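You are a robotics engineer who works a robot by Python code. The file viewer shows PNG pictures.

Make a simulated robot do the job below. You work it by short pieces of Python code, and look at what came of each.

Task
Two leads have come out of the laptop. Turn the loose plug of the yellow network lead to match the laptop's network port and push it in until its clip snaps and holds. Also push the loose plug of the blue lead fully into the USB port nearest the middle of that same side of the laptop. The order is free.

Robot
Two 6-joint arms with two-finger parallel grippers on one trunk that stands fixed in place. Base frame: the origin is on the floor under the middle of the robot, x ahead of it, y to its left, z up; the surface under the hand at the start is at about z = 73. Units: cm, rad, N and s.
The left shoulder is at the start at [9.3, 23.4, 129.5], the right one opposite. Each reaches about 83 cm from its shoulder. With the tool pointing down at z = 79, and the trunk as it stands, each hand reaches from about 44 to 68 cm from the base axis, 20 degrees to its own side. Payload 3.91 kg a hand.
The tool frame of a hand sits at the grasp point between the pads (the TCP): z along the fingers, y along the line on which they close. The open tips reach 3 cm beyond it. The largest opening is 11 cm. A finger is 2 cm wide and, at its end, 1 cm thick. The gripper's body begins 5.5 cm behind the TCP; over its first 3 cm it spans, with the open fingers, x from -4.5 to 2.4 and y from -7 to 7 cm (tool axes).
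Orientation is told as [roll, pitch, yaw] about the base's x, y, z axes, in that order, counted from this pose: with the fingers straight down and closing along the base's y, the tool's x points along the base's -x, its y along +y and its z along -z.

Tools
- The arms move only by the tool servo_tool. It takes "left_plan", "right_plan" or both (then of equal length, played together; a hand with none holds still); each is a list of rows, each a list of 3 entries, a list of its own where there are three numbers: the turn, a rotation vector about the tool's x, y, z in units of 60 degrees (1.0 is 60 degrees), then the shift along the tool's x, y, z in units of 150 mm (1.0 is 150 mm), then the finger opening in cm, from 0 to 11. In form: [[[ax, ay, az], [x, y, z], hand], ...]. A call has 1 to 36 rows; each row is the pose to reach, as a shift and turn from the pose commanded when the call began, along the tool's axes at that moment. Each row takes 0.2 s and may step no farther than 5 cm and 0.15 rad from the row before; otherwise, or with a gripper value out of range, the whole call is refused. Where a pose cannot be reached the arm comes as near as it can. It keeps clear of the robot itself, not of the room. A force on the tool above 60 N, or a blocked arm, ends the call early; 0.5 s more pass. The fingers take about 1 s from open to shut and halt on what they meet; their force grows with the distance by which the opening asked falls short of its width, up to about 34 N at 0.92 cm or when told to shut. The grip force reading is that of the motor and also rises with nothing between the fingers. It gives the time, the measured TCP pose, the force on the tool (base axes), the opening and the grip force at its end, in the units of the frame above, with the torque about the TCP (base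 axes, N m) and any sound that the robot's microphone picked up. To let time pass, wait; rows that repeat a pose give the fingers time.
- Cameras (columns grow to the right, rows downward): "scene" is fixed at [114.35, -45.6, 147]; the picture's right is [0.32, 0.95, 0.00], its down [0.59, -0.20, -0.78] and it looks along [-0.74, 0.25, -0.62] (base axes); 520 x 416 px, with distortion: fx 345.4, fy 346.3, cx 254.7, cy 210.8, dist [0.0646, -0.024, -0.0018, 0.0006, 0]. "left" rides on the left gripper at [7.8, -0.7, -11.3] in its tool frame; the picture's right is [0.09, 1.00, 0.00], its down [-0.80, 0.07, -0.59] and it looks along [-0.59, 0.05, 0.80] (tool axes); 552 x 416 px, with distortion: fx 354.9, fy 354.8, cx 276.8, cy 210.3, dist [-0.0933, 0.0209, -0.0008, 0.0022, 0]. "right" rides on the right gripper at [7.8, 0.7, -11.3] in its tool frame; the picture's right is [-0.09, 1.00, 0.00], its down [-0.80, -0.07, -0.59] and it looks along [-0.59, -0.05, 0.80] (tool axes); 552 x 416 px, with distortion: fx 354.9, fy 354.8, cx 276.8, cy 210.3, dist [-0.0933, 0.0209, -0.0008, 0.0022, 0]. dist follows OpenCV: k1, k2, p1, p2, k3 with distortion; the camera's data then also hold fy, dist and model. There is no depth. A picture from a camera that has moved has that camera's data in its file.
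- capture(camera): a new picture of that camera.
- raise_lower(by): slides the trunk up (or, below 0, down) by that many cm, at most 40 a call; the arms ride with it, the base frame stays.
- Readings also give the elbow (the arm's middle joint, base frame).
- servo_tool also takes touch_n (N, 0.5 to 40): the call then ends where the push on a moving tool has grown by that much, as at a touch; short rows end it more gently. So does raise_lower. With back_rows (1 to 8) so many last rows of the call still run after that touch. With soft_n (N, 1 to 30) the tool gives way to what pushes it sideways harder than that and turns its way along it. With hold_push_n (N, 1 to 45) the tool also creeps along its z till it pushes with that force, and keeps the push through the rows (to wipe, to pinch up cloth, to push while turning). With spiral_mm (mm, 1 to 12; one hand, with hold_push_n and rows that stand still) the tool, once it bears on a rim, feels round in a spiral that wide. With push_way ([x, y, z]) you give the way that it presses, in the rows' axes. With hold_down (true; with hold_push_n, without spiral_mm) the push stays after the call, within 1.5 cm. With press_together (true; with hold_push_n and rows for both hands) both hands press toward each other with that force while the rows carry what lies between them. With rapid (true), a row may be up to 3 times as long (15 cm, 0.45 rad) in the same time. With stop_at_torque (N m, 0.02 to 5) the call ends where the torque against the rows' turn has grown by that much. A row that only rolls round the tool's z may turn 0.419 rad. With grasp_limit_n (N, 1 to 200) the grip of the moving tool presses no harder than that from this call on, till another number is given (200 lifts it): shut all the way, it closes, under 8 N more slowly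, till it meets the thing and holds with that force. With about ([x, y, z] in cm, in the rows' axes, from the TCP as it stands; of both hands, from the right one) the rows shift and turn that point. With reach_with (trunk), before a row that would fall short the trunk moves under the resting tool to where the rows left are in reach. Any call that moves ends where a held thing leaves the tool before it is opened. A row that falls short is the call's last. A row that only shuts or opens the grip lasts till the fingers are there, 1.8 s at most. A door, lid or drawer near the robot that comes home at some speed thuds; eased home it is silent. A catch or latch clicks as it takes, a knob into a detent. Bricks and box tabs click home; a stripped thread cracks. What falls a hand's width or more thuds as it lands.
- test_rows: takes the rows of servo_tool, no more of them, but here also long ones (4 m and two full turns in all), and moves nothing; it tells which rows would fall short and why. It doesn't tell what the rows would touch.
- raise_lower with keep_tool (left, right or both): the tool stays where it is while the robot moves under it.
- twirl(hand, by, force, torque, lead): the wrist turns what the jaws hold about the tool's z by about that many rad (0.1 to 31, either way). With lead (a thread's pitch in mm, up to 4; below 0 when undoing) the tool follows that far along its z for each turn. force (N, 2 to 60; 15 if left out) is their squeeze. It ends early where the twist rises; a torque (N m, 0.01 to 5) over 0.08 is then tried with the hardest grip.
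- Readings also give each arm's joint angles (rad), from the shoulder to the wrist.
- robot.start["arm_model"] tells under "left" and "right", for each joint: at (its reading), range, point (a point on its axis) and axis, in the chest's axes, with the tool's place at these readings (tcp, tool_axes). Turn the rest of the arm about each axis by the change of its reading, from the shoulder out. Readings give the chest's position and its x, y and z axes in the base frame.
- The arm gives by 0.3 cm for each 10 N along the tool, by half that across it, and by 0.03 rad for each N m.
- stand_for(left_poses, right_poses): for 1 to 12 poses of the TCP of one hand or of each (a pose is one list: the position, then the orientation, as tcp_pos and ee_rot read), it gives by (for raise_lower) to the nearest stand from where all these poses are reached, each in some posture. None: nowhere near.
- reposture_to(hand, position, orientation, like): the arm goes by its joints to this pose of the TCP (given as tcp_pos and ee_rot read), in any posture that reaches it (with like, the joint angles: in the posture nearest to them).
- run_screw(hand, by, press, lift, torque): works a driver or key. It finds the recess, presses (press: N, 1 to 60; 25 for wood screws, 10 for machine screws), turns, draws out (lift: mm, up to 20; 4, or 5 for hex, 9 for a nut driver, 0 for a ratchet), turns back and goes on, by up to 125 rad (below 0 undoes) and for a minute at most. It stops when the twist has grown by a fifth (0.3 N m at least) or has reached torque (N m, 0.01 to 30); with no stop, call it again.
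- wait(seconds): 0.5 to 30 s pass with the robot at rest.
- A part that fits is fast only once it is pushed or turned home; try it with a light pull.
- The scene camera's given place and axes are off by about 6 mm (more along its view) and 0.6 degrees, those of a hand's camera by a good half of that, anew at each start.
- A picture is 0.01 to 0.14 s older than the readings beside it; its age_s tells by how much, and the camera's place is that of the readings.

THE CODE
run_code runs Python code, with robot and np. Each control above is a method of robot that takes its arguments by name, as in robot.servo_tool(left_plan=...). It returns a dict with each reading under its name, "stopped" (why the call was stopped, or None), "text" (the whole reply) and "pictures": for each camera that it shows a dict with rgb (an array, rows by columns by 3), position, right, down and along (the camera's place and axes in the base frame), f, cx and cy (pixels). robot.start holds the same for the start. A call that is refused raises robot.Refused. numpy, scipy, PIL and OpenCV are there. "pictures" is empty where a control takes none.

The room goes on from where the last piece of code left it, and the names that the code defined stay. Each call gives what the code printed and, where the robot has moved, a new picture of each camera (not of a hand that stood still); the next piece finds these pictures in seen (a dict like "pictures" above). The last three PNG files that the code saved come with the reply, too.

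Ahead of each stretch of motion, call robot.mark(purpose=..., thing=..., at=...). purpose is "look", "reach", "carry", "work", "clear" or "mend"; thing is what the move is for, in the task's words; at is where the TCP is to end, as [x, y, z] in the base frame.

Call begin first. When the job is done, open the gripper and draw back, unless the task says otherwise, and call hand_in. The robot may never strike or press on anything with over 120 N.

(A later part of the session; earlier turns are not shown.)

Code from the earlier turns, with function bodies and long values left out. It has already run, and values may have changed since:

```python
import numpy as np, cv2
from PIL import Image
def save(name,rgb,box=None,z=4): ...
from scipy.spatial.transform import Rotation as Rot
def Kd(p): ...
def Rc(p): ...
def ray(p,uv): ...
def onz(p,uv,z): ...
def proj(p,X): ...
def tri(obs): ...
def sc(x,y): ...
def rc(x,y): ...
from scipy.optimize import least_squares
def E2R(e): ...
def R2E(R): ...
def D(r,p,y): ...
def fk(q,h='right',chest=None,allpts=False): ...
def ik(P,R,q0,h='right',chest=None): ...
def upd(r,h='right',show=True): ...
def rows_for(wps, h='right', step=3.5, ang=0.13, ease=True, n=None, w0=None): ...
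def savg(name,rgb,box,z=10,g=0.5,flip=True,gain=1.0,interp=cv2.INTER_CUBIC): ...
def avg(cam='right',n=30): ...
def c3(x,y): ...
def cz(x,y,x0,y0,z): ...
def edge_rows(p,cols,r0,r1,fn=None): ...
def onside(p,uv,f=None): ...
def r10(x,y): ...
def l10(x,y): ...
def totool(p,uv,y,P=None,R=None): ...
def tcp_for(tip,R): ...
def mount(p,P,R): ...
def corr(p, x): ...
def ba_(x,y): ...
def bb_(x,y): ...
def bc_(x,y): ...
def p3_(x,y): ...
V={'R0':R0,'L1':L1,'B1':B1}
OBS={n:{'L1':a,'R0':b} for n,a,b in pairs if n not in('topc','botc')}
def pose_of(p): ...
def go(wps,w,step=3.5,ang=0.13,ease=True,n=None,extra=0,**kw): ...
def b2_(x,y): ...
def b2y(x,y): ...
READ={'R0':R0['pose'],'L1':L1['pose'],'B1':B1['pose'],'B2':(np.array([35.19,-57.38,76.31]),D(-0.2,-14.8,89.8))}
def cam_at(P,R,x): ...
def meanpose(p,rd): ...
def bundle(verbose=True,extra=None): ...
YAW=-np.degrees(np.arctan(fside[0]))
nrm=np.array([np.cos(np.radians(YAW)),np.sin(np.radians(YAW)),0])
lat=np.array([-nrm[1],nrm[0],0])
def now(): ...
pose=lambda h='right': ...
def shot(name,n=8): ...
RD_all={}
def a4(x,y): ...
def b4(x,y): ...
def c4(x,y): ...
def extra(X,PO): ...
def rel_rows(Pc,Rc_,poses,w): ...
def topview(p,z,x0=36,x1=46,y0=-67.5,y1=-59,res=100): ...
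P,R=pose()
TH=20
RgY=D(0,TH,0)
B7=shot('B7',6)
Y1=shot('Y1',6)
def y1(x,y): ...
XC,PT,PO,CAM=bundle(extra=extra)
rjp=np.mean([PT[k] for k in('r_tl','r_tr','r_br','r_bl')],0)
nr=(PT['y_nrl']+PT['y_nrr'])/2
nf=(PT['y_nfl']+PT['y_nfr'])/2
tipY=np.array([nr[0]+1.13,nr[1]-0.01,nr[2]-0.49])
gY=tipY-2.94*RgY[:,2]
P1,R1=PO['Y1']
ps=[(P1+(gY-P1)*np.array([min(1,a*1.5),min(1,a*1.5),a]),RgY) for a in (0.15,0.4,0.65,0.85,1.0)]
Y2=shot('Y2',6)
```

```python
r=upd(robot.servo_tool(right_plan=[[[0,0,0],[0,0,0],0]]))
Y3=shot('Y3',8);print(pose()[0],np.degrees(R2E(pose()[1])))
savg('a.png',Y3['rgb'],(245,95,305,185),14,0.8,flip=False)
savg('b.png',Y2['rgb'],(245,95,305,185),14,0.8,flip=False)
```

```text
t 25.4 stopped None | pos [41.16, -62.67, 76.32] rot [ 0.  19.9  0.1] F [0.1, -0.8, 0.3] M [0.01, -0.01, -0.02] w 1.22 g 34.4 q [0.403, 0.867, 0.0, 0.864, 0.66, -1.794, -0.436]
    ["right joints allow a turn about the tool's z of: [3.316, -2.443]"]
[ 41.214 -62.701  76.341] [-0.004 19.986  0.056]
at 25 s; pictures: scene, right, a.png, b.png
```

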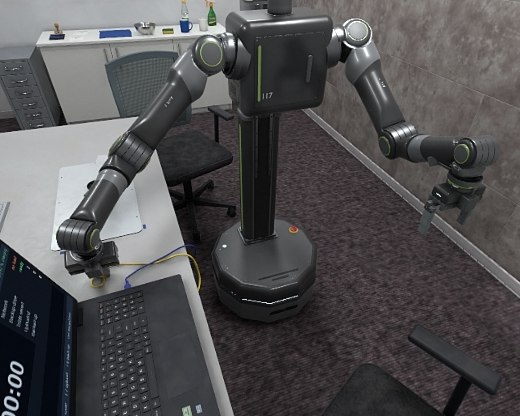

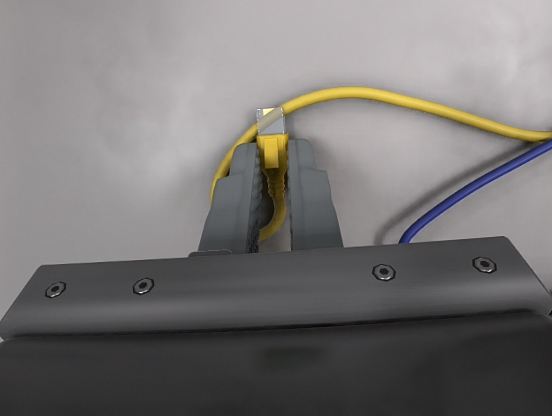

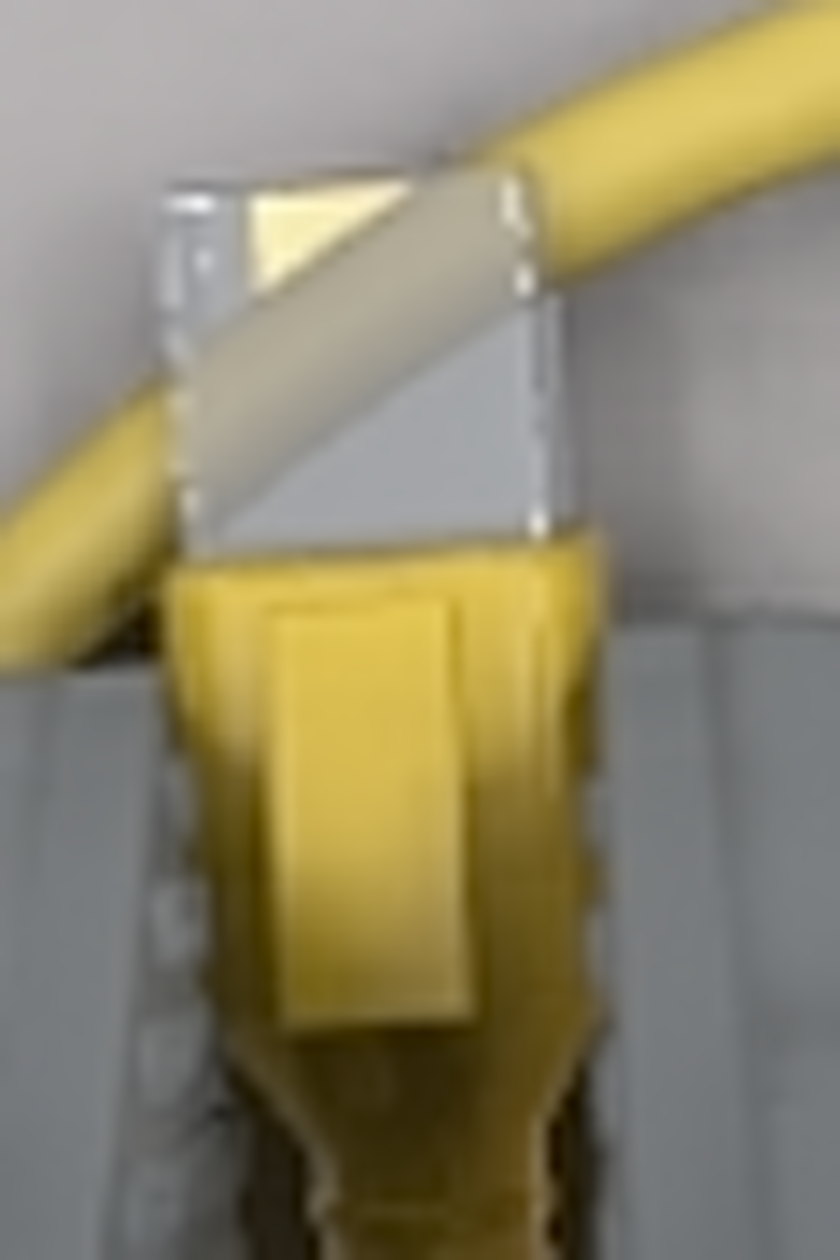

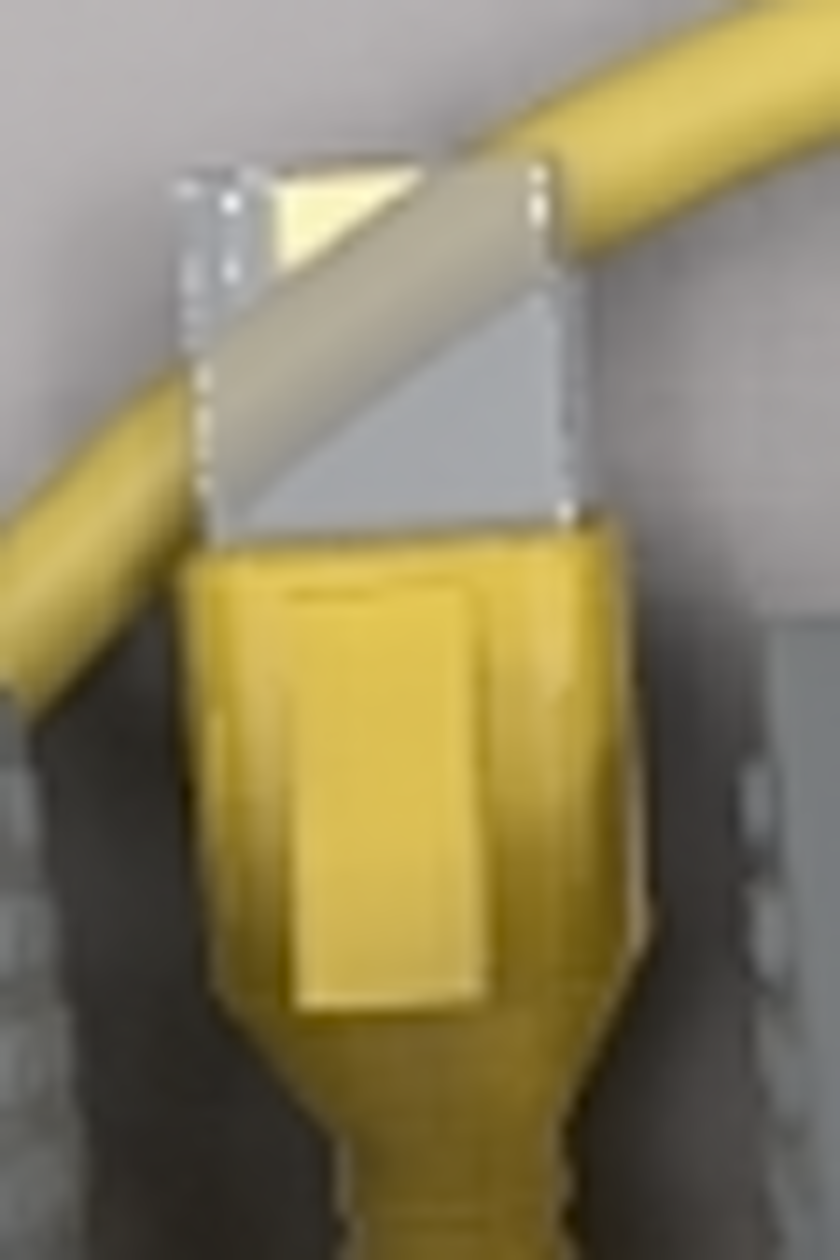

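```python
def y3(x,y): return cz(x,y,245,95,14)
PY=(meanpose(Y2,RD_all['Y2'])[0]+meanpose(Y3,RD_all['Y3'])[0])/2;RY=meanpose(Y3,RD_all['Y3'])[1]
# refine the hand's place from the plug as it lay (picture before shutting)
o2={'y_nfl':(178,180),'y_nfr':(548,158),'y_nrl':(208,548),'y_nrr':(578,527),'y_lrl':(297,1012),'y_lrr':(487,1002),'y_lfl':(290,597),'y_lfr':(472,583)}
f=lambda d: np.r_[np.concatenate([(proj(cam_at(PY+d,RY,XC),PT[k])[0]-y3(*uv))/0.4 for k,uv in o2.items()]),d/0.06]
dd=least_squares(f,np.zeros(3)).x;print('hand corr',dd,np.abs(f(dd)).max());PY=PY+dd
cY=cam_at(PY,RY,XC)
a=onz(cY,y3(163,192),74.0);b=onz(cY,y3(520,168),74.0);c=onz(cY,y3(190,560),74.0);d_=onz(cY,y3(548,540),74.0)
l1=onz(cY,y3(282,1030),74.5);l2=onz(cY,y3(474,1018),74.5);print(a,b,c,d_,(l1+l2)/2)
ax=(a+b)/2-(l1+l2)/2;print('heading',np.degrees(np.arctan2(ax[1],ax[0])))
noseT=RY.T@((a+b)/2-[0,0,0.39]-PY);print('nose in tool',noseT)
RiY=Rot.from_euler('z',YAW-180,degrees=True).as_matrix()@RY;print(np.degrees(R2E(RiY)))
rj=rjp-[0,0,0.04]
gT=np.array([0,0,2.94]);g0=PY+RY@gT;g1=rj-2.5*nrm-RiY@noseT+RiY@gT;print(g0,g1)
N=30;ps=[]
sm=lambda t:(lambda u:u*u*(3-2*u))(np.clip(t,0,1))
v=np.ones(N);v[:4]=[0,.15,.45,.8];v[-4:]=[.8,.5,.25,.08];u=np.cumsum(v)/v.sum()
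for i in range(N):
    t=(i+1)/N;R=Rot.from_euler('z',(YAW-180)*u[i],degrees=True).as_matrix()@RY
    g=g0+(g1-g0)*np.array([sm((t-0.5)/0.5),sm((t-0.15)/0.7),sm(t/0.2)])+[0,0,1.5*sm(t/0.2)*(1-sm((t-0.62)/0.3))]
    ps.append((g-R@gT,R))
rows=rel_rows(PY,RY,ps,0);print(robot.test_rows(right_plan=rows)['text'])
# clearance of the gripper body to the screen's edge
edge=np.array([[49.2+0.012*(z-75),-69.4-0.31*max(0,z-77),z] for z in np.arange(75,101,0.5)]);scr=np.concatenate([edge+[k,0.04*k,0] for k in range(0,12)])
def clr(P,R):
    Q=(scr-P)@R;m=[]
    for lo,hi in (([-4.5,-7.5,-13],[2.6,7.5,-5.5]),([2,-2.5,-15],[10,3.5,-9]),([-5,-5,-25],[5,5,-13])):
        m.append(np.linalg.norm(np.maximum(0,np.maximum(np.array(lo)-Q,Q-np.array(hi))),axis=1).min())
    return min(m)
print(np.round([clr(*p) for p in ps],1),clr(rj+1.2*nrm-RiY@noseT,RiY))
```

```text
hand corr [ 0.09   0.054 -0.   ] 2.8481261070162134
[ 37.933 -63.187  74.   ] [ 37.952 -62.091  74.   ] [ 39.052 -63.207  74.   ] [ 39.079 -62.089  74.   ] [ 40.47  -62.714  74.5  ]
heading 178.28973153694807
nose in tool [ 2.223 -0.005  3.705]
[  -0.004   19.986 -177.722]
[ 40.293 -62.632  73.569] [ 44.153 -65.319  74.258]
every row is in reach
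[1.4 1.4 1.5 1.5 2.1 2.3 1.8 1.5 1.9 2.  1.9 1.5 0.8 1.  1.2 2.  2.6 2.9 3.  2.9 2.6 2.6 2.9 3.4 4.  4.6 4.7 4.4 4.2 4.2] 1.6456880056859091
at 25 s; pictures: scene
```

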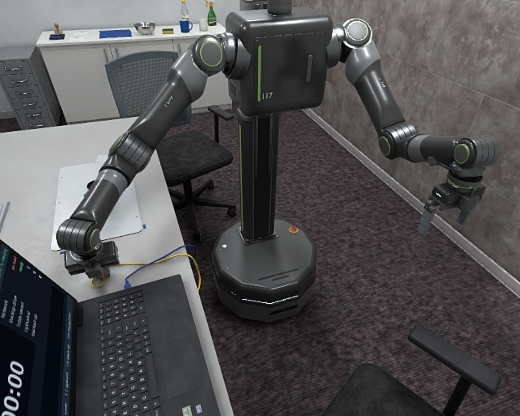

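```python
TURN=YAW-179.3
RiY=Rot.from_euler('z',TURN,degrees=True).as_matrix()@RY
g1=rj-2.5*nrm-RiY@noseT+RiY@gT
N=28;v=np.ones(N);v[:4]=[0,.2,.5,.85];v[-4:]=[.85,.55,.3,.1];u=np.cumsum(v)/v.sum();ps=[]
for i in range(N):
    t=(i+1)/N;R=Rot.from_euler('z',TURN*u[i],degrees=True).as_matrix()@RY
    bow=sm((t-0.08)/0.25)*(1-sm((t-0.5)/0.5))
    g=g0+(g1-g0)*np.array([sm((t-0.5)/0.5),sm((t-0.25)/0.6),sm(t/0.2)])+[-1.5*bow,0,1.5*sm(t/0.2)*(1-sm((t-0.62)/0.3))]
    ps.append((g-R@gT,R))
rows=rel_rows(PY,RY,ps,0);tr=robot.test_rows(right_plan=rows)['text'];print(tr,np.round([clr(*p) for p in ps],1))
assert 'every row' in tr
robot.mark(purpose='carry',thing='loose plug of the yellow network lead',at=list(ps[-1][0]))
r=upd(robot.servo_tool(right_plan=rows))
P,R=pose();d=P+R@noseT-rj;print('nose along',d@nrm,'lat',d@lat,'up',d[2],np.degrees(R2E(R)))
Y4=shot('Y4',20)
savg('a.png',Y4['rgb'],(215,0,335,190),7,0.7,flip=False,gain=1.3)
savg('b.png',Y4['rgb'],(0,0,552,260),3,0.6,flip=False,gain=1.3)
```

```text
every row is in reach [1.4 1.4 1.5 1.7 2.8 2.5 2.2 2.9 3.2 3.  2.5 2.1 2.1 2.7 3.5 4.  4.2 4.1 3.7 3.4 3.4 3.7 4.1 4.7 4.8 4.5 4.3 4.2]
t 31.2 stopped None | pos [42.97, -65.58, 76.93] rot [   0.1   19.9 -176.9] F [0.5, -0.3, -0.8] M [0.01, -0.02, 0.02] w 1.22 g 34.0 q [0.005, 1.07, 0.0, 1.173, 1.253, -1.066, 2.684]
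    ["right joints allow a turn about the tool's z of: [0.175, -5.585]"]
nose along -2.5866680769027925 lat -0.14792423219214448 up -0.09268156024369034 [   0.109   19.904 -176.926]
at 31 s; pictures: scene, right, a.png, b.png
```

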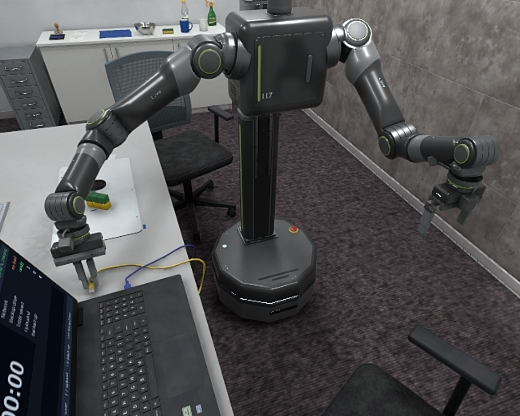

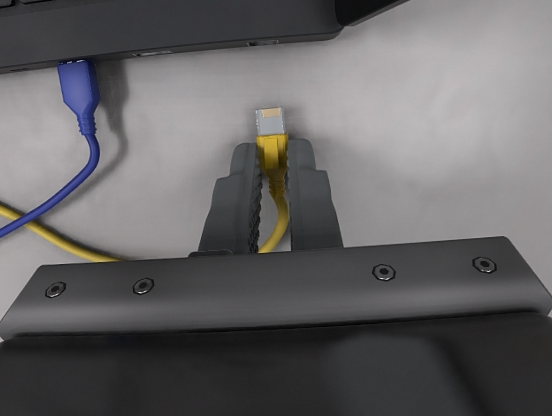

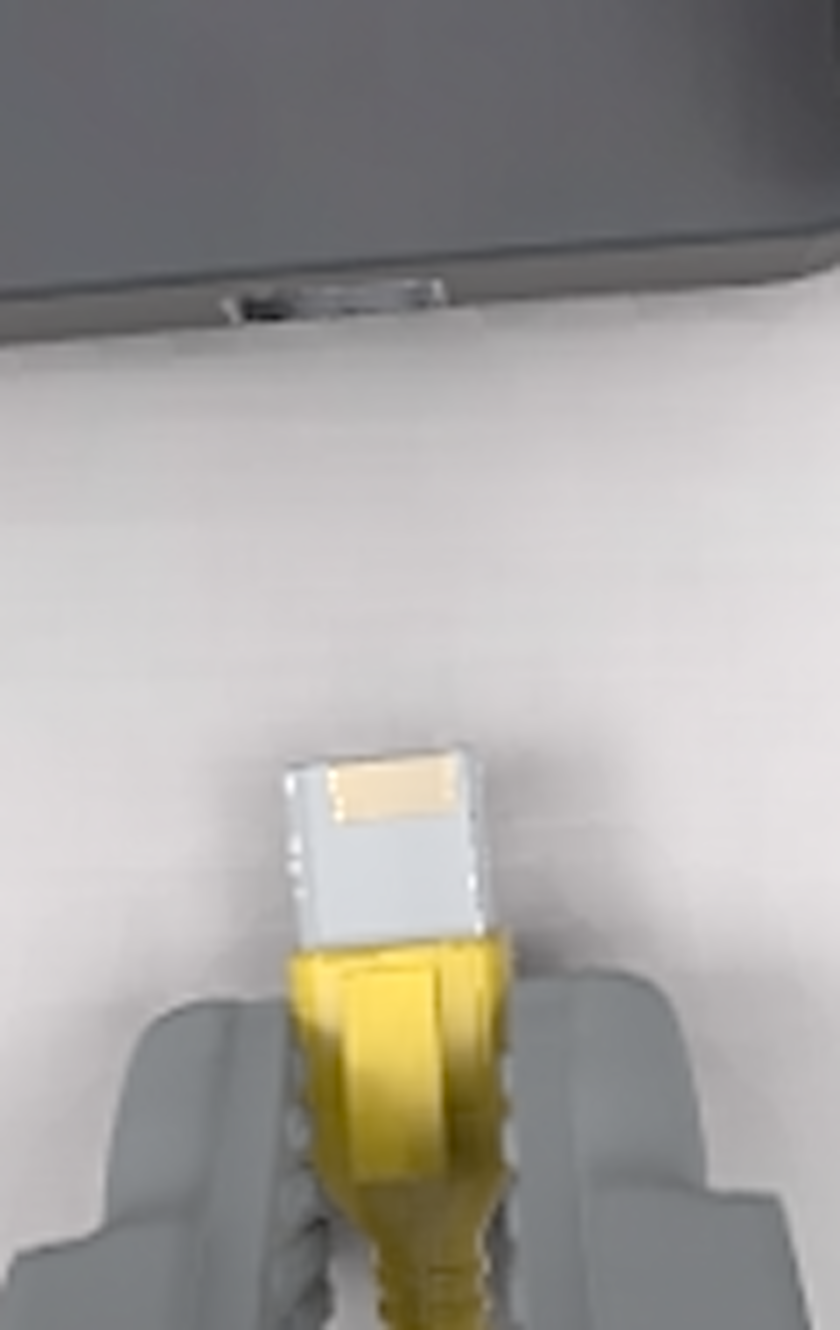

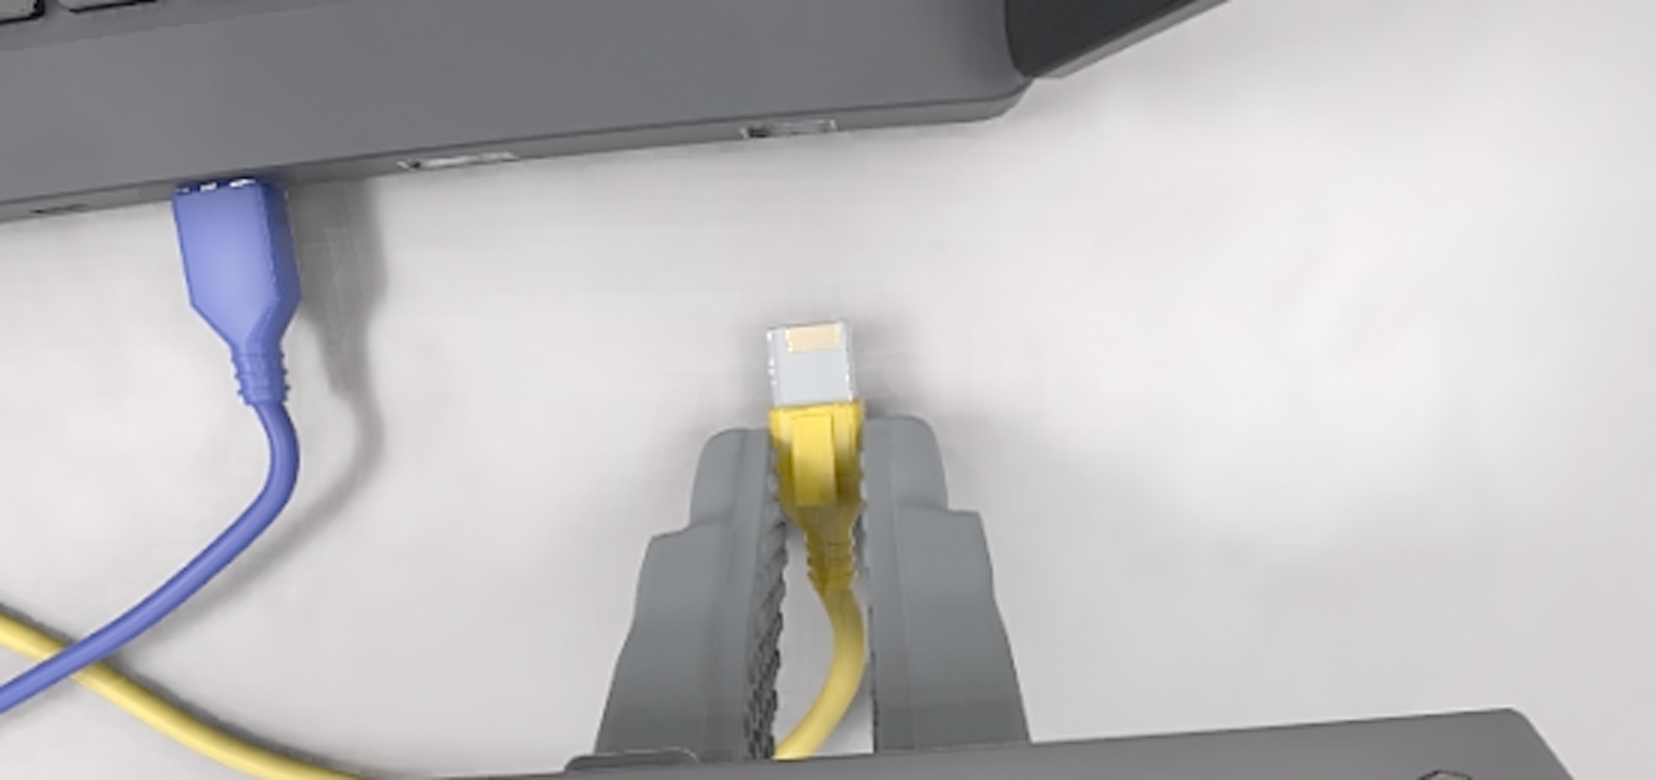

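```python
P4,R4=pose();c=cam_at(P4,R4,XC)
def y4(x,y): return cz(x,y,215,0,7)
pl=onz(c,y4(232,310),rj[2]);pr=onz(c,y4(440,291),rj[2]);pm=(pl+pr)/2;print(pl,pr,pm,rj)
nw=P4+R4@noseT;zt=nw[2]+0.39
a=onz(c,y4(287,768),zt);b=onz(c,y4(466,747),zt);cc=onz(c,y4(300,950),zt);dd=onz(c,y4(479,935),zt);print(a,b,cc,dd)
nm=(a+b)/2;ax=nm-(cc+dd)/2;print('heading',np.degrees(np.arctan2(ax[1],ax[0])),'front edge',np.degrees(np.arctan2((b-a)[0],-(b-a)[1])))
print('to port: along',(pm-nm)@nrm,'lat',(pm-nm)@lat, 'model',(rj-nw)@lat)
e1=onz(c,c3(300,178),73.7);e2=onz(c,c3(980,121),73.7);print('side yaw',np.degrees(np.arctan2((e2-e1)[0],-(e2-e1)[1])),e1,e2)
print(proj(c,np.array([PT[k] for k in('r_tl','r_tr','r_br','r_bl')])),y4(232,310),y4(440,291))
savg('a.png',Y4['rgb'],(238,30,290,56),24,0.7,flip=False,gain=1.6)
savg('b.png',Y4['rgb'],(245,95,305,185),14,0.8,flip=False)
```

```text
[ 49.065 -64.546  74.299] [ 49.125 -65.8    74.299] [ 49.095 -65.173  74.299] [ 49.    -65.124  74.299]
[ 46.36  -64.796  74.596] [ 46.452 -65.897  74.596] [ 45.253 -64.831  74.596] [ 45.314 -65.95   74.596]
heading 2.244100691206235 front edge 4.75309483255927
to port: along 2.693685341108299 lat 0.06879783202551036 model 0.14792423219214448
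side yaw 1.7424624562120328 [ 48.895 -57.668  73.7  ] [ 49.207 -67.907  73.7  ]
[[275.897  41.751]
 [245.024  44.159]
 [247.763  47.627]
 [276.849  45.344]] (247.71428571428572, 43.857142857142854) (277.42857142857144, 41.142857142857146)
at 31 s; pictures: a.png, b.png
```

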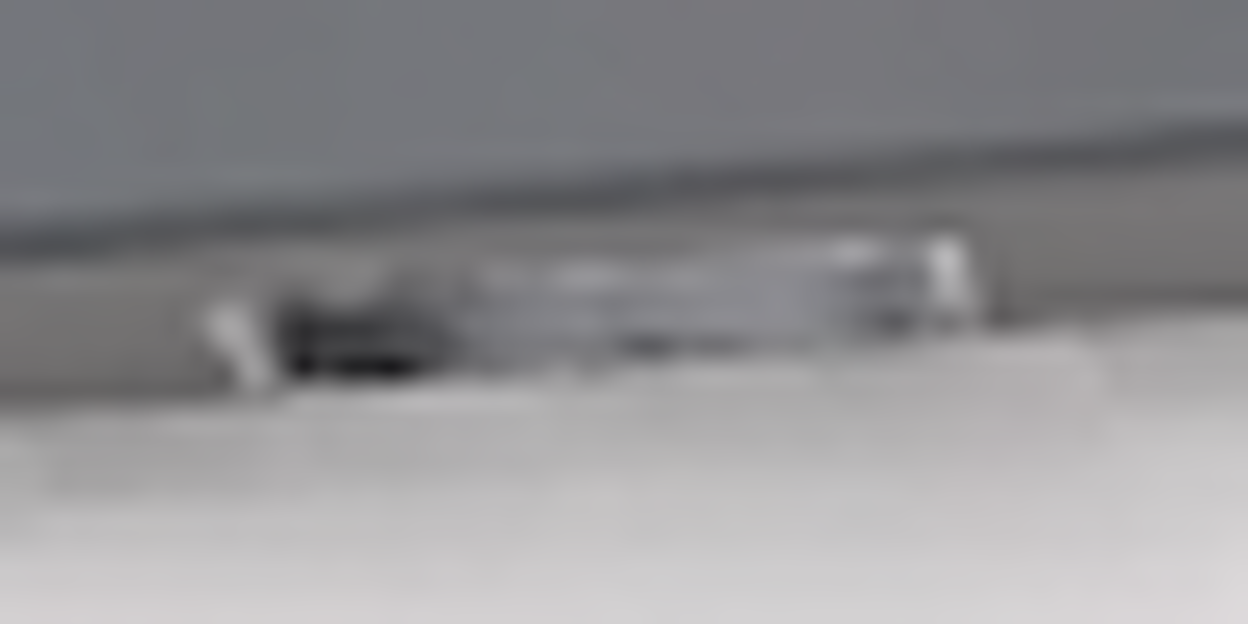

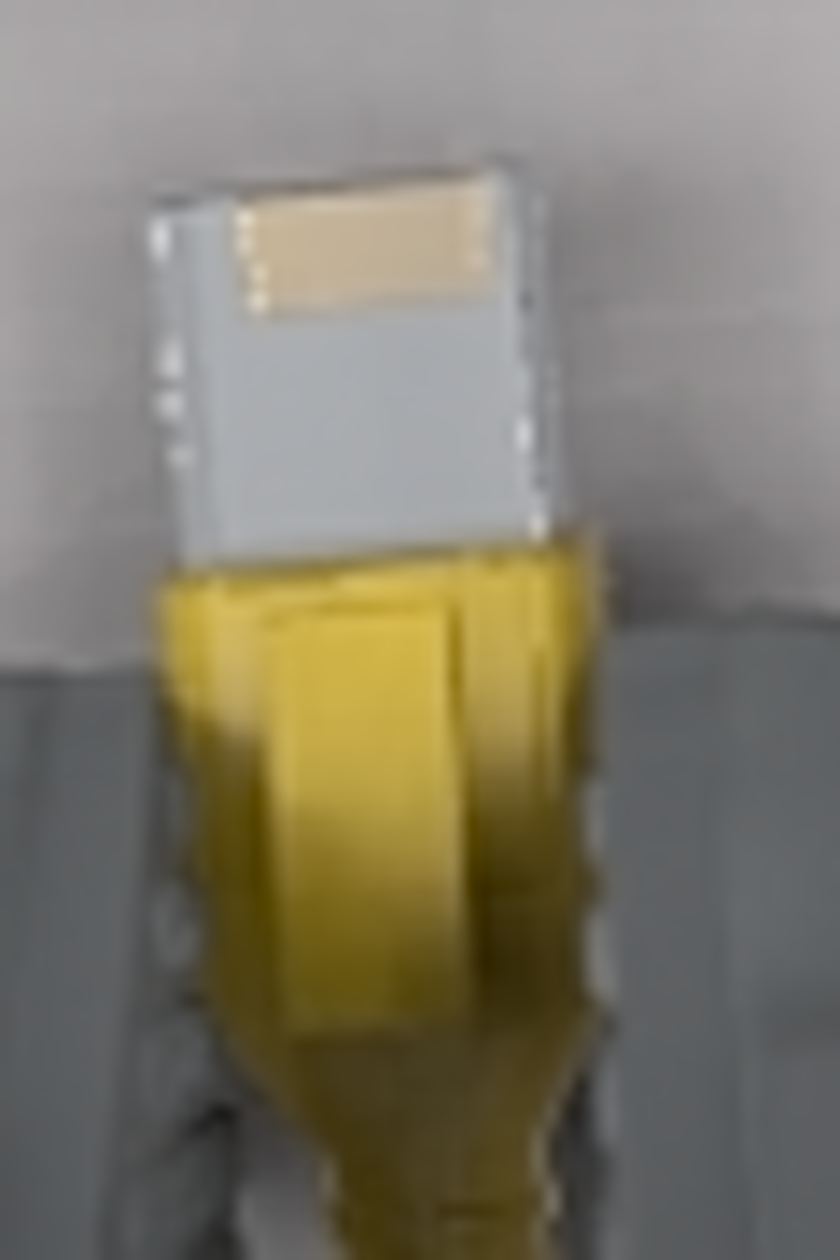

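```python
Rn=Rot.from_euler('z',-0.9,degrees=True).as_matrix()@R4
mouth=nw+2.67*nrm+0.075*lat+[0,0,0.08]
ps=[(mouth+a*nrm-Rn@noseT,Rn) for a in (-2.35,-1.85,-1.35,-0.9,-0.55,-0.28,-0.08,0.08,0.22,0.35)]
robot.mark(purpose='work',thing='loose plug of the yellow network lead into the network port',at=list(mouth+1.1*nrm-Rn@noseT))
r=upd(robot.servo_tool(right_plan=rel_rows(P4,R4,ps,0),touch_n=4))
P,R=pose();d=P+R@noseT-mouth;print('nose in',d@nrm,'lat',d@lat,'up',d[2],np.degrees(R2E(R)))
Y5=shot('Y5',8)
savg('a.png',Y5['rgb'],(235,85,315,185),12,0.7,flip=False,gain=1.3)
```

```text
t 33.5 stopped None | pos [46.05, -65.3, 77.09] rot [  -0.1   19.9 -177.9] F [0.3, 0.3, 0.4] M [0.03, 0.03, 0.03] w 1.22 g 34.3 q [0.122, 1.018, 0.0, 1.089, 1.176, -1.115, 2.679]
    ["right joints allow a turn about the tool's z of: [0.175, -5.585]"]
nose in 0.4397132672777419 lat 0.07257776476795837 up 0.010799718208488684 [  -0.013   19.871 -177.89 ]
at 34 s; pictures: scene, right, a.png
```

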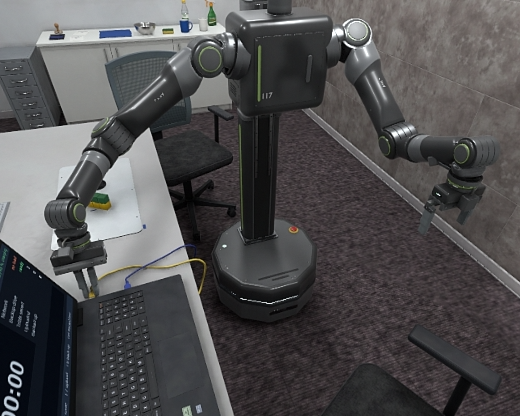

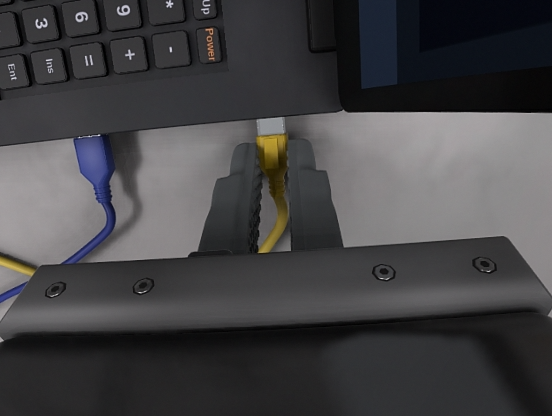

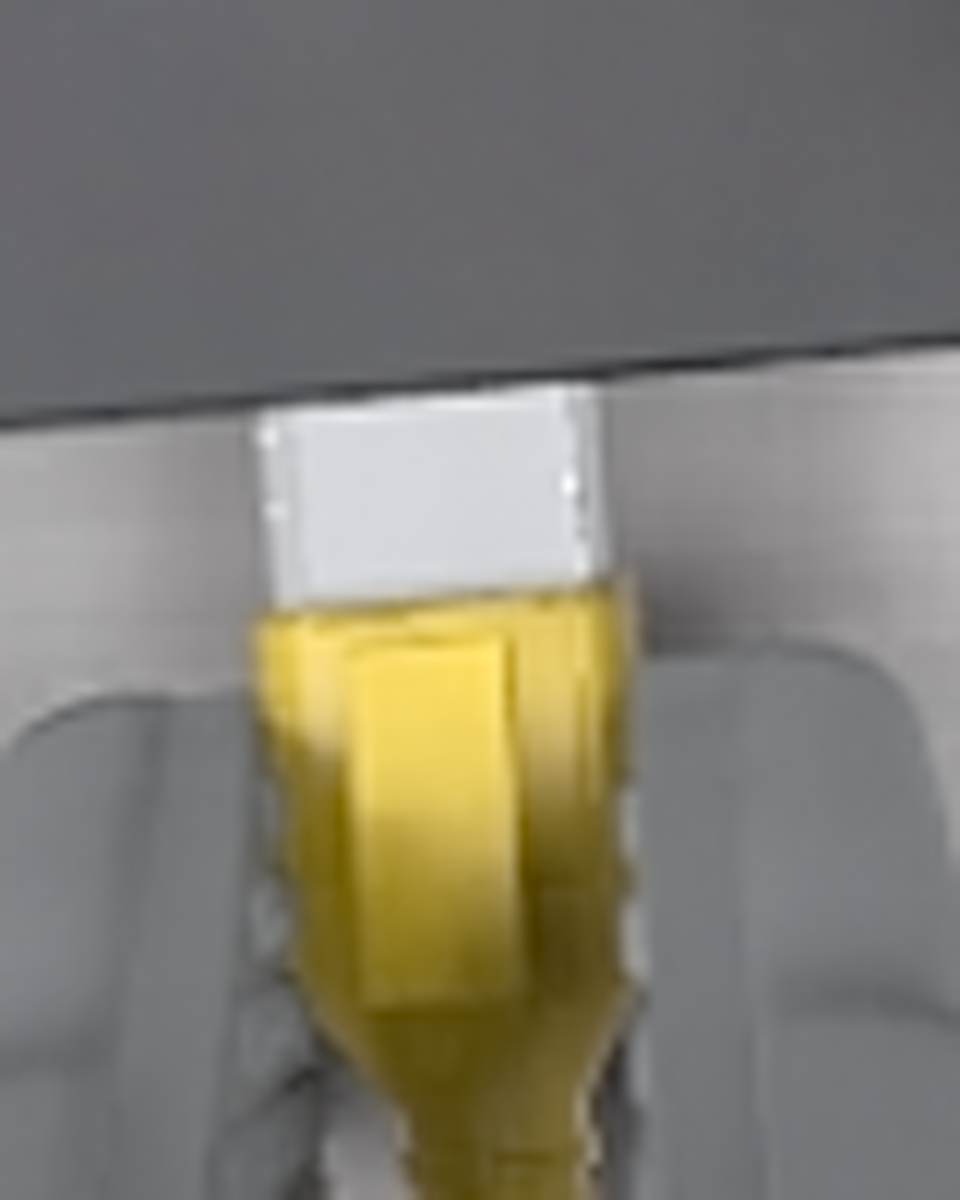

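```python
P,R=pose()
ps=[(P+a*nrm,R) for a in np.linspace(0.12,0.95,8)]
r=upd(robot.servo_tool(right_plan=rel_rows(P,R,ps,0),touch_n=13))
P,R=pose();d=P+R@noseT-mouth;print('nose in',d@nrm,'lat',d@lat,'up',d[2],np.degrees(R2E(R)))
Y6=shot('Y6',8)
savg('a.png',Y6['rgb'],(235,95,315,195),12,0.7,flip=False,gain=1.3)
S2=avg('scene',6);savg('b.png',S2['rgb'],(0,230,160,416),6,0.8,flip=False)
```

```text
t 35.5 stopped None | pos [46.68, -65.21, 77.1] rot [   0.    19.6 -177.8] F [-4.9, 2.7, -3.4] M [-0.02, 0.09, 0.05] w 1.22 g 33.9 q [0.155, 1.005, 0.0, 1.065, 1.155, -1.134, 2.672]
    ["right joints allow a turn about the tool's z of: [0.349, -5.585]", 'heard: snap']
nose in 1.0777149359560811 lat 0.08356696597937929 up 0.033115991971087055 [   0.005   19.564 -177.851]
at 35 s; pictures: scene, right, a.png, b.png
```

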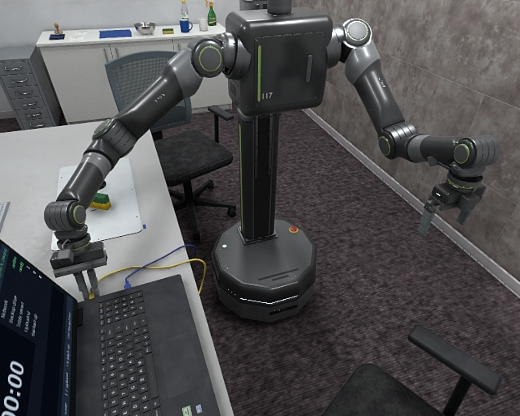

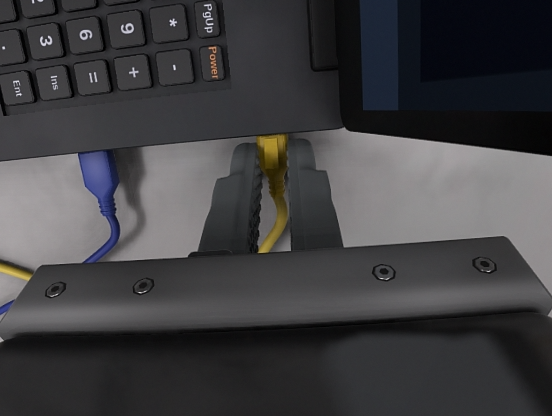

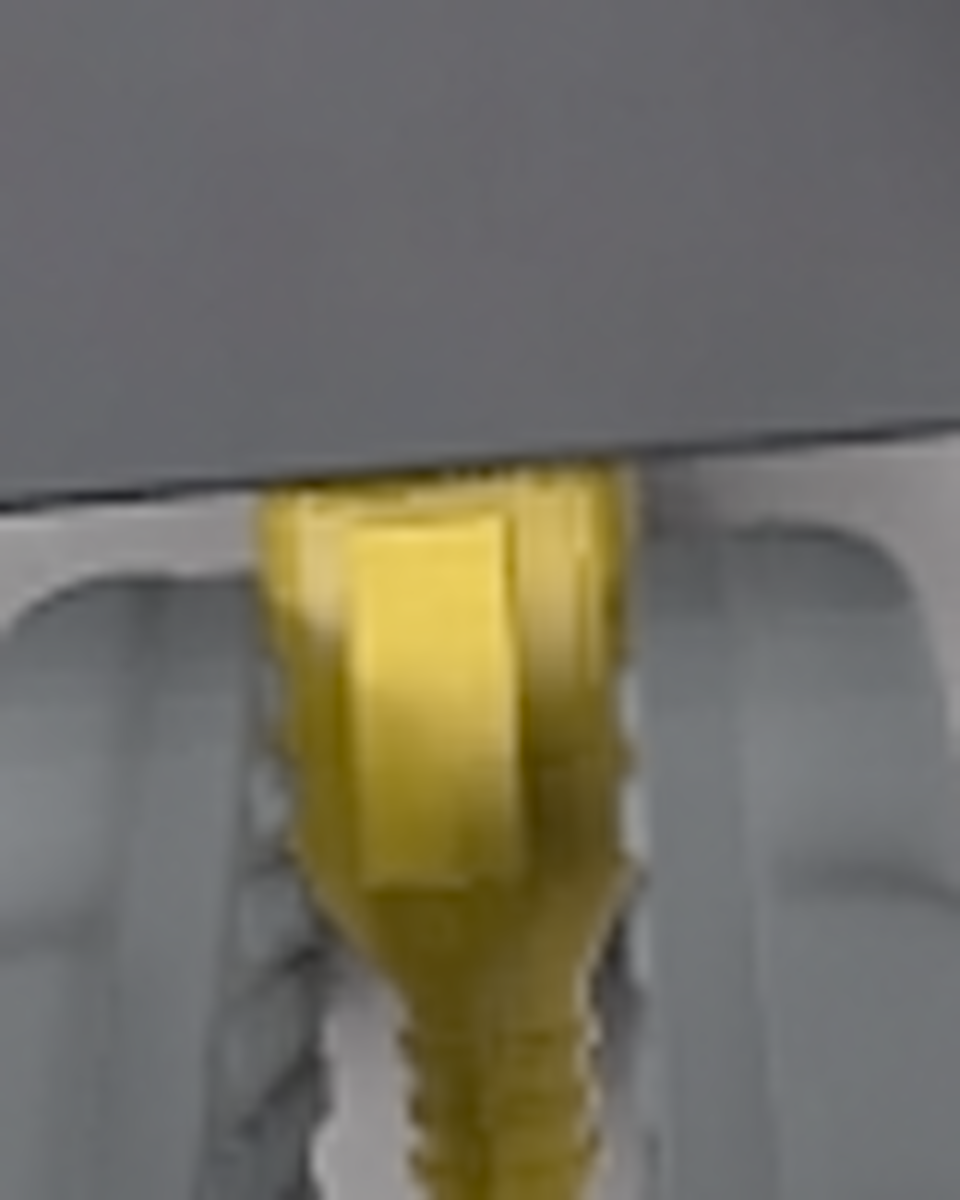

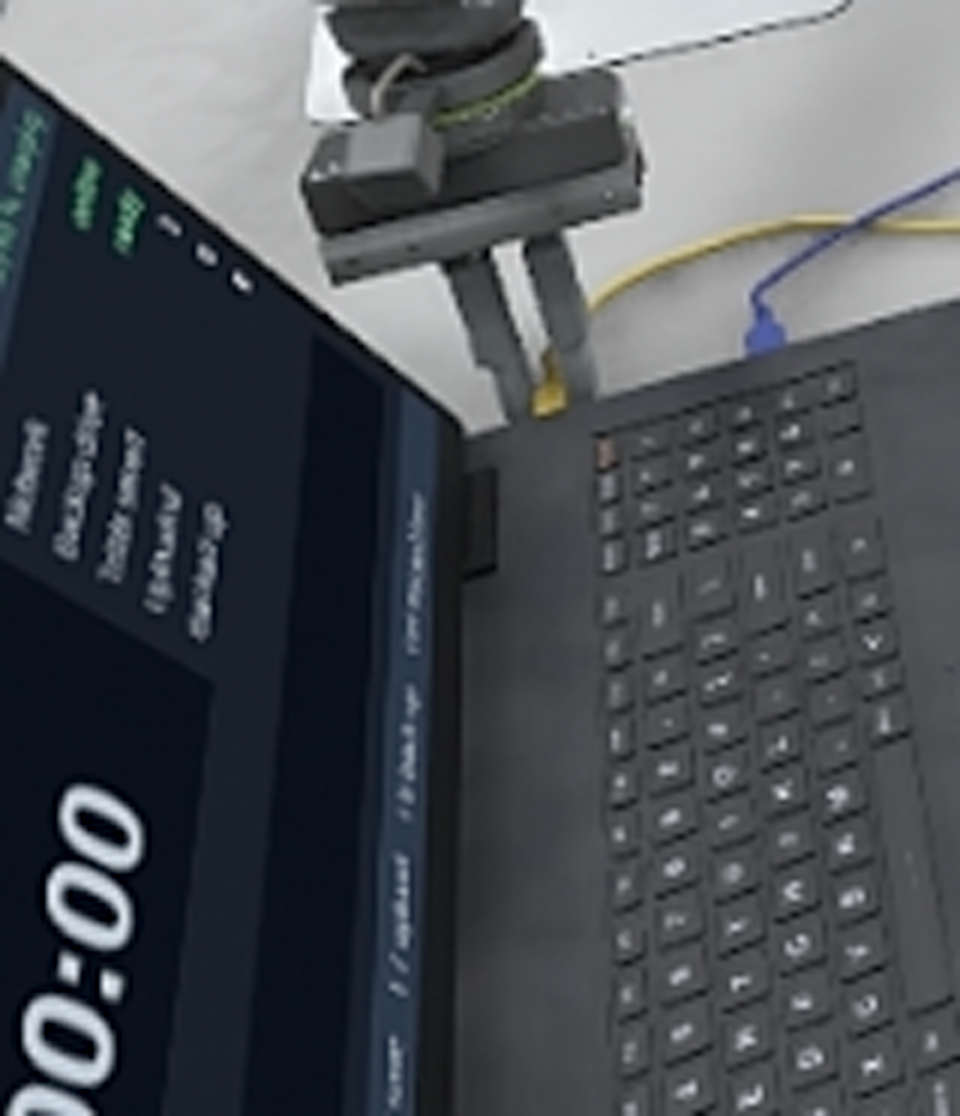

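```python
P,R=pose()
robot.mark(purpose='work',thing='yellow network plug: light pull to check its clip',at=list(P-0.1*nrm))
ps=[(P-a*nrm+[0,0,-0.04],R) for a in (0.18,0.35,0.5,0.5,0.5)]
r=upd(robot.servo_tool(right_plan=rel_rows(P,R,ps,0)))
P,R=pose();d=P+R@noseT-mouth;print('nose in',d@nrm)
Y7=shot('Y7',4)
savg('a.png',Y7['rgb'],(235,95,315,195),12,0.7,flip=False,gain=1.3)
```

```text
t 36.5 stopped None | pos [46.66, -65.2, 77.09] rot [   0.1   19.9 -177.7] F [5.0, 1.3, -3.5] M [-0.1, 0.04, 0.06] w 1.22 g 34.2 q [0.14, 1.012, 0.0, 1.08, 1.166, -1.119, 2.677]
    ["right joints allow a turn about the tool's z of: [0.349, -5.585]"]
nose in 1.0289724218649619
at 37 s; pictures: scene, a.png
```

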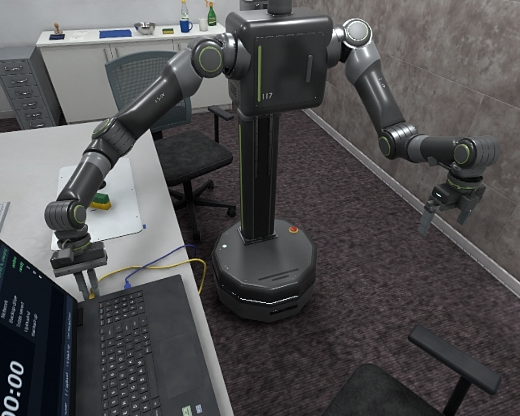

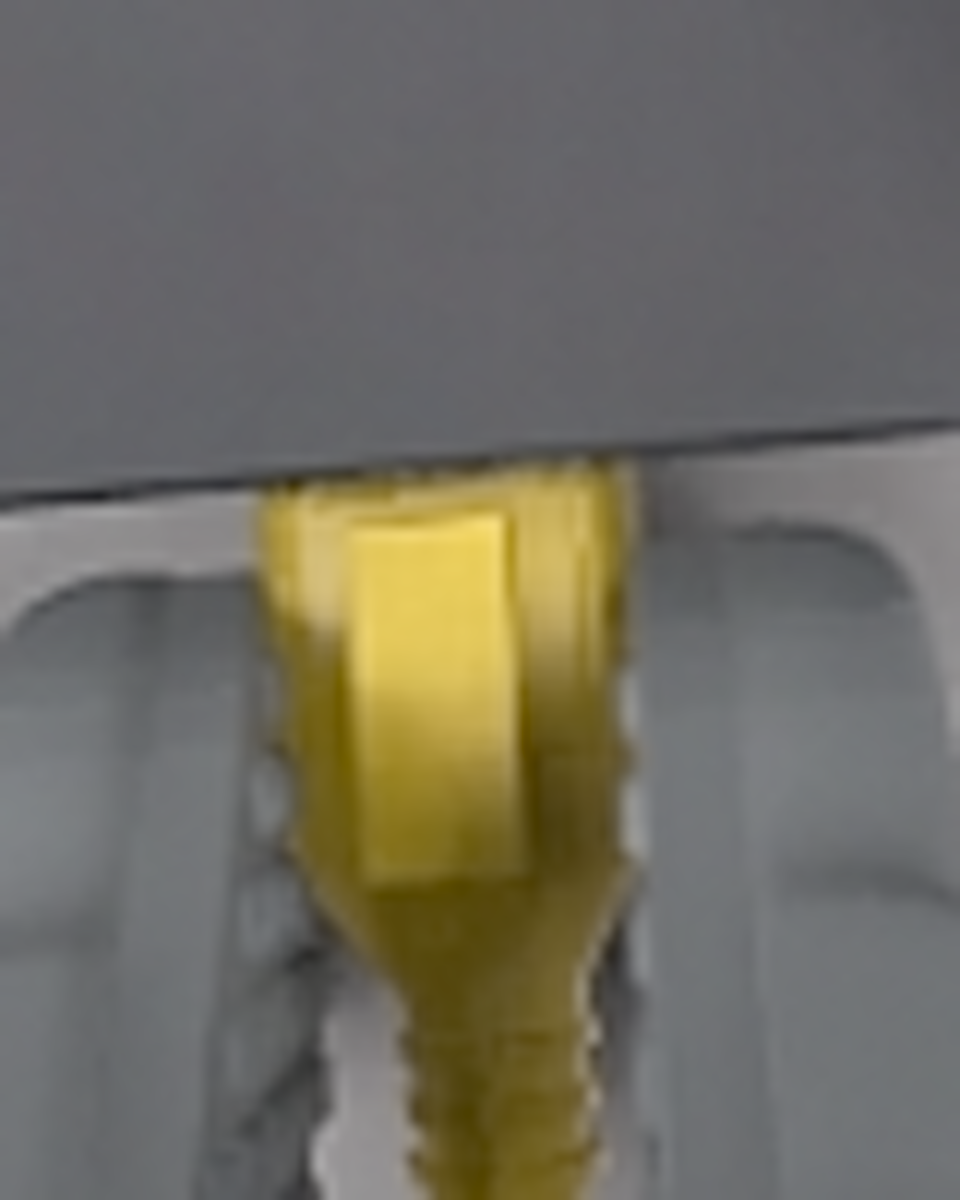

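```python
P,R=pose()
offs=[(0.15,0,0),(0.15,0,0),(0.15,0,0),(0,0,0.5),(-0.5,0,1.8),(-1.4,0.3,3.8),(-2.7,0.9,6.2),(-4.2,1.7,8.5),(-5.4,2.4,10.3),(-6.1,2.8,11.4),(-6.4,3,11.9),(-6.4,3,12)]
ps=[(P+np.array(o),R) for o in offs];rows=rel_rows(P,R,ps,3.0)
for r_ in rows[5:]: r_[2]=8.0
print(np.round([clr(*p) for p in ps],1))
robot.mark(purpose='clear',thing='yellow network plug',at=list(ps[-1][0]))
r=upd(robot.servo_tool(right_plan=rows))
F=shot('F',8);SF=avg('scene',8)
savg('a.png',F['rgb'],(100,0,400,150),5,0.7,flip=False,gain=1.3)
savg('b.png',SF['rgb'],(0,150,230,416),4,0.8,flip=False)
```

```text
[1.6 1.6 1.6 1.8 2.3 3.2 4.7 6.6 8.3 9.2 9.7 9.7]
t 40.0 stopped None | pos [40.02, -62.25, 89.17] rot [  -0.1   19.9 -178. ] F [0.1, 0.3, -0.1] M [0.01, -0.02, -0.01] w 7.99 g 0.1 q [-0.346, 1.532, 0.0, 1.59, 1.588, -0.888, 3.012]
    ["right joints allow a turn about the tool's z of: [0.0, -5.934]"]
at 40 s; pictures: scene, right, a.png, b.png
```

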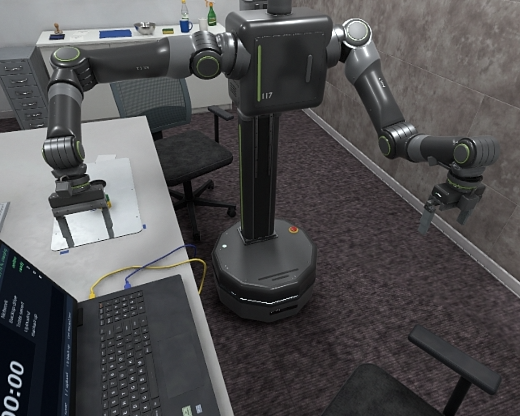

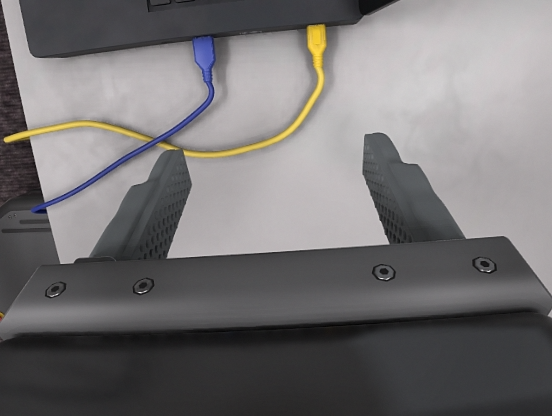

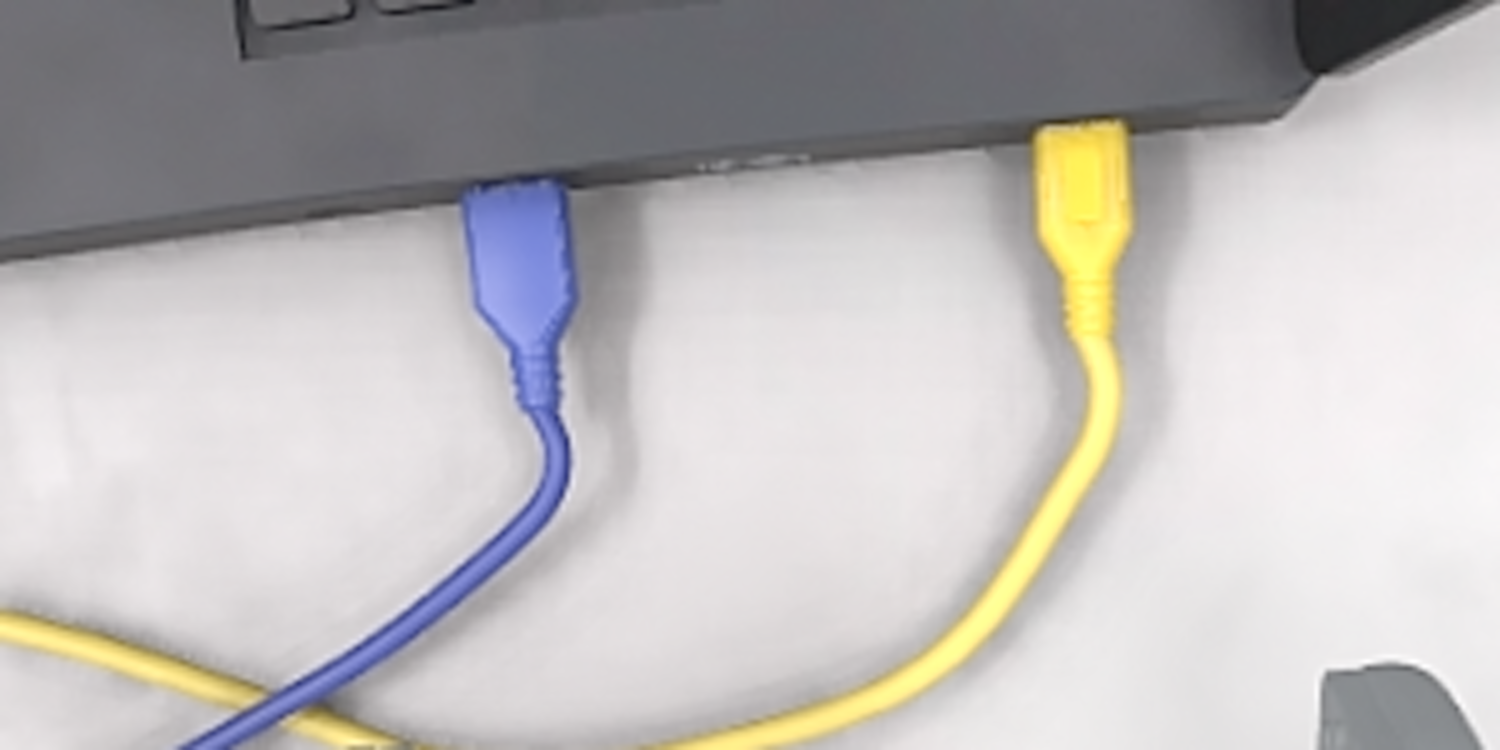

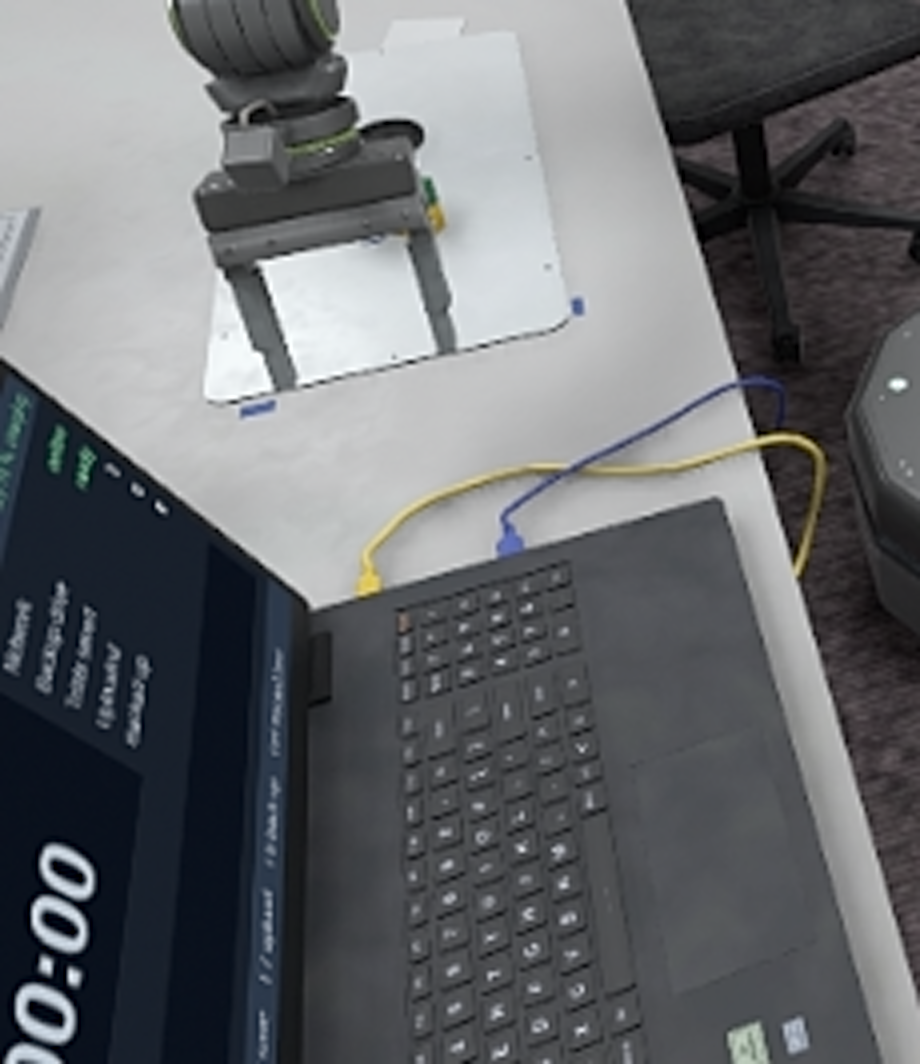

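Request:
hand_in()

```text
Handed in.
```

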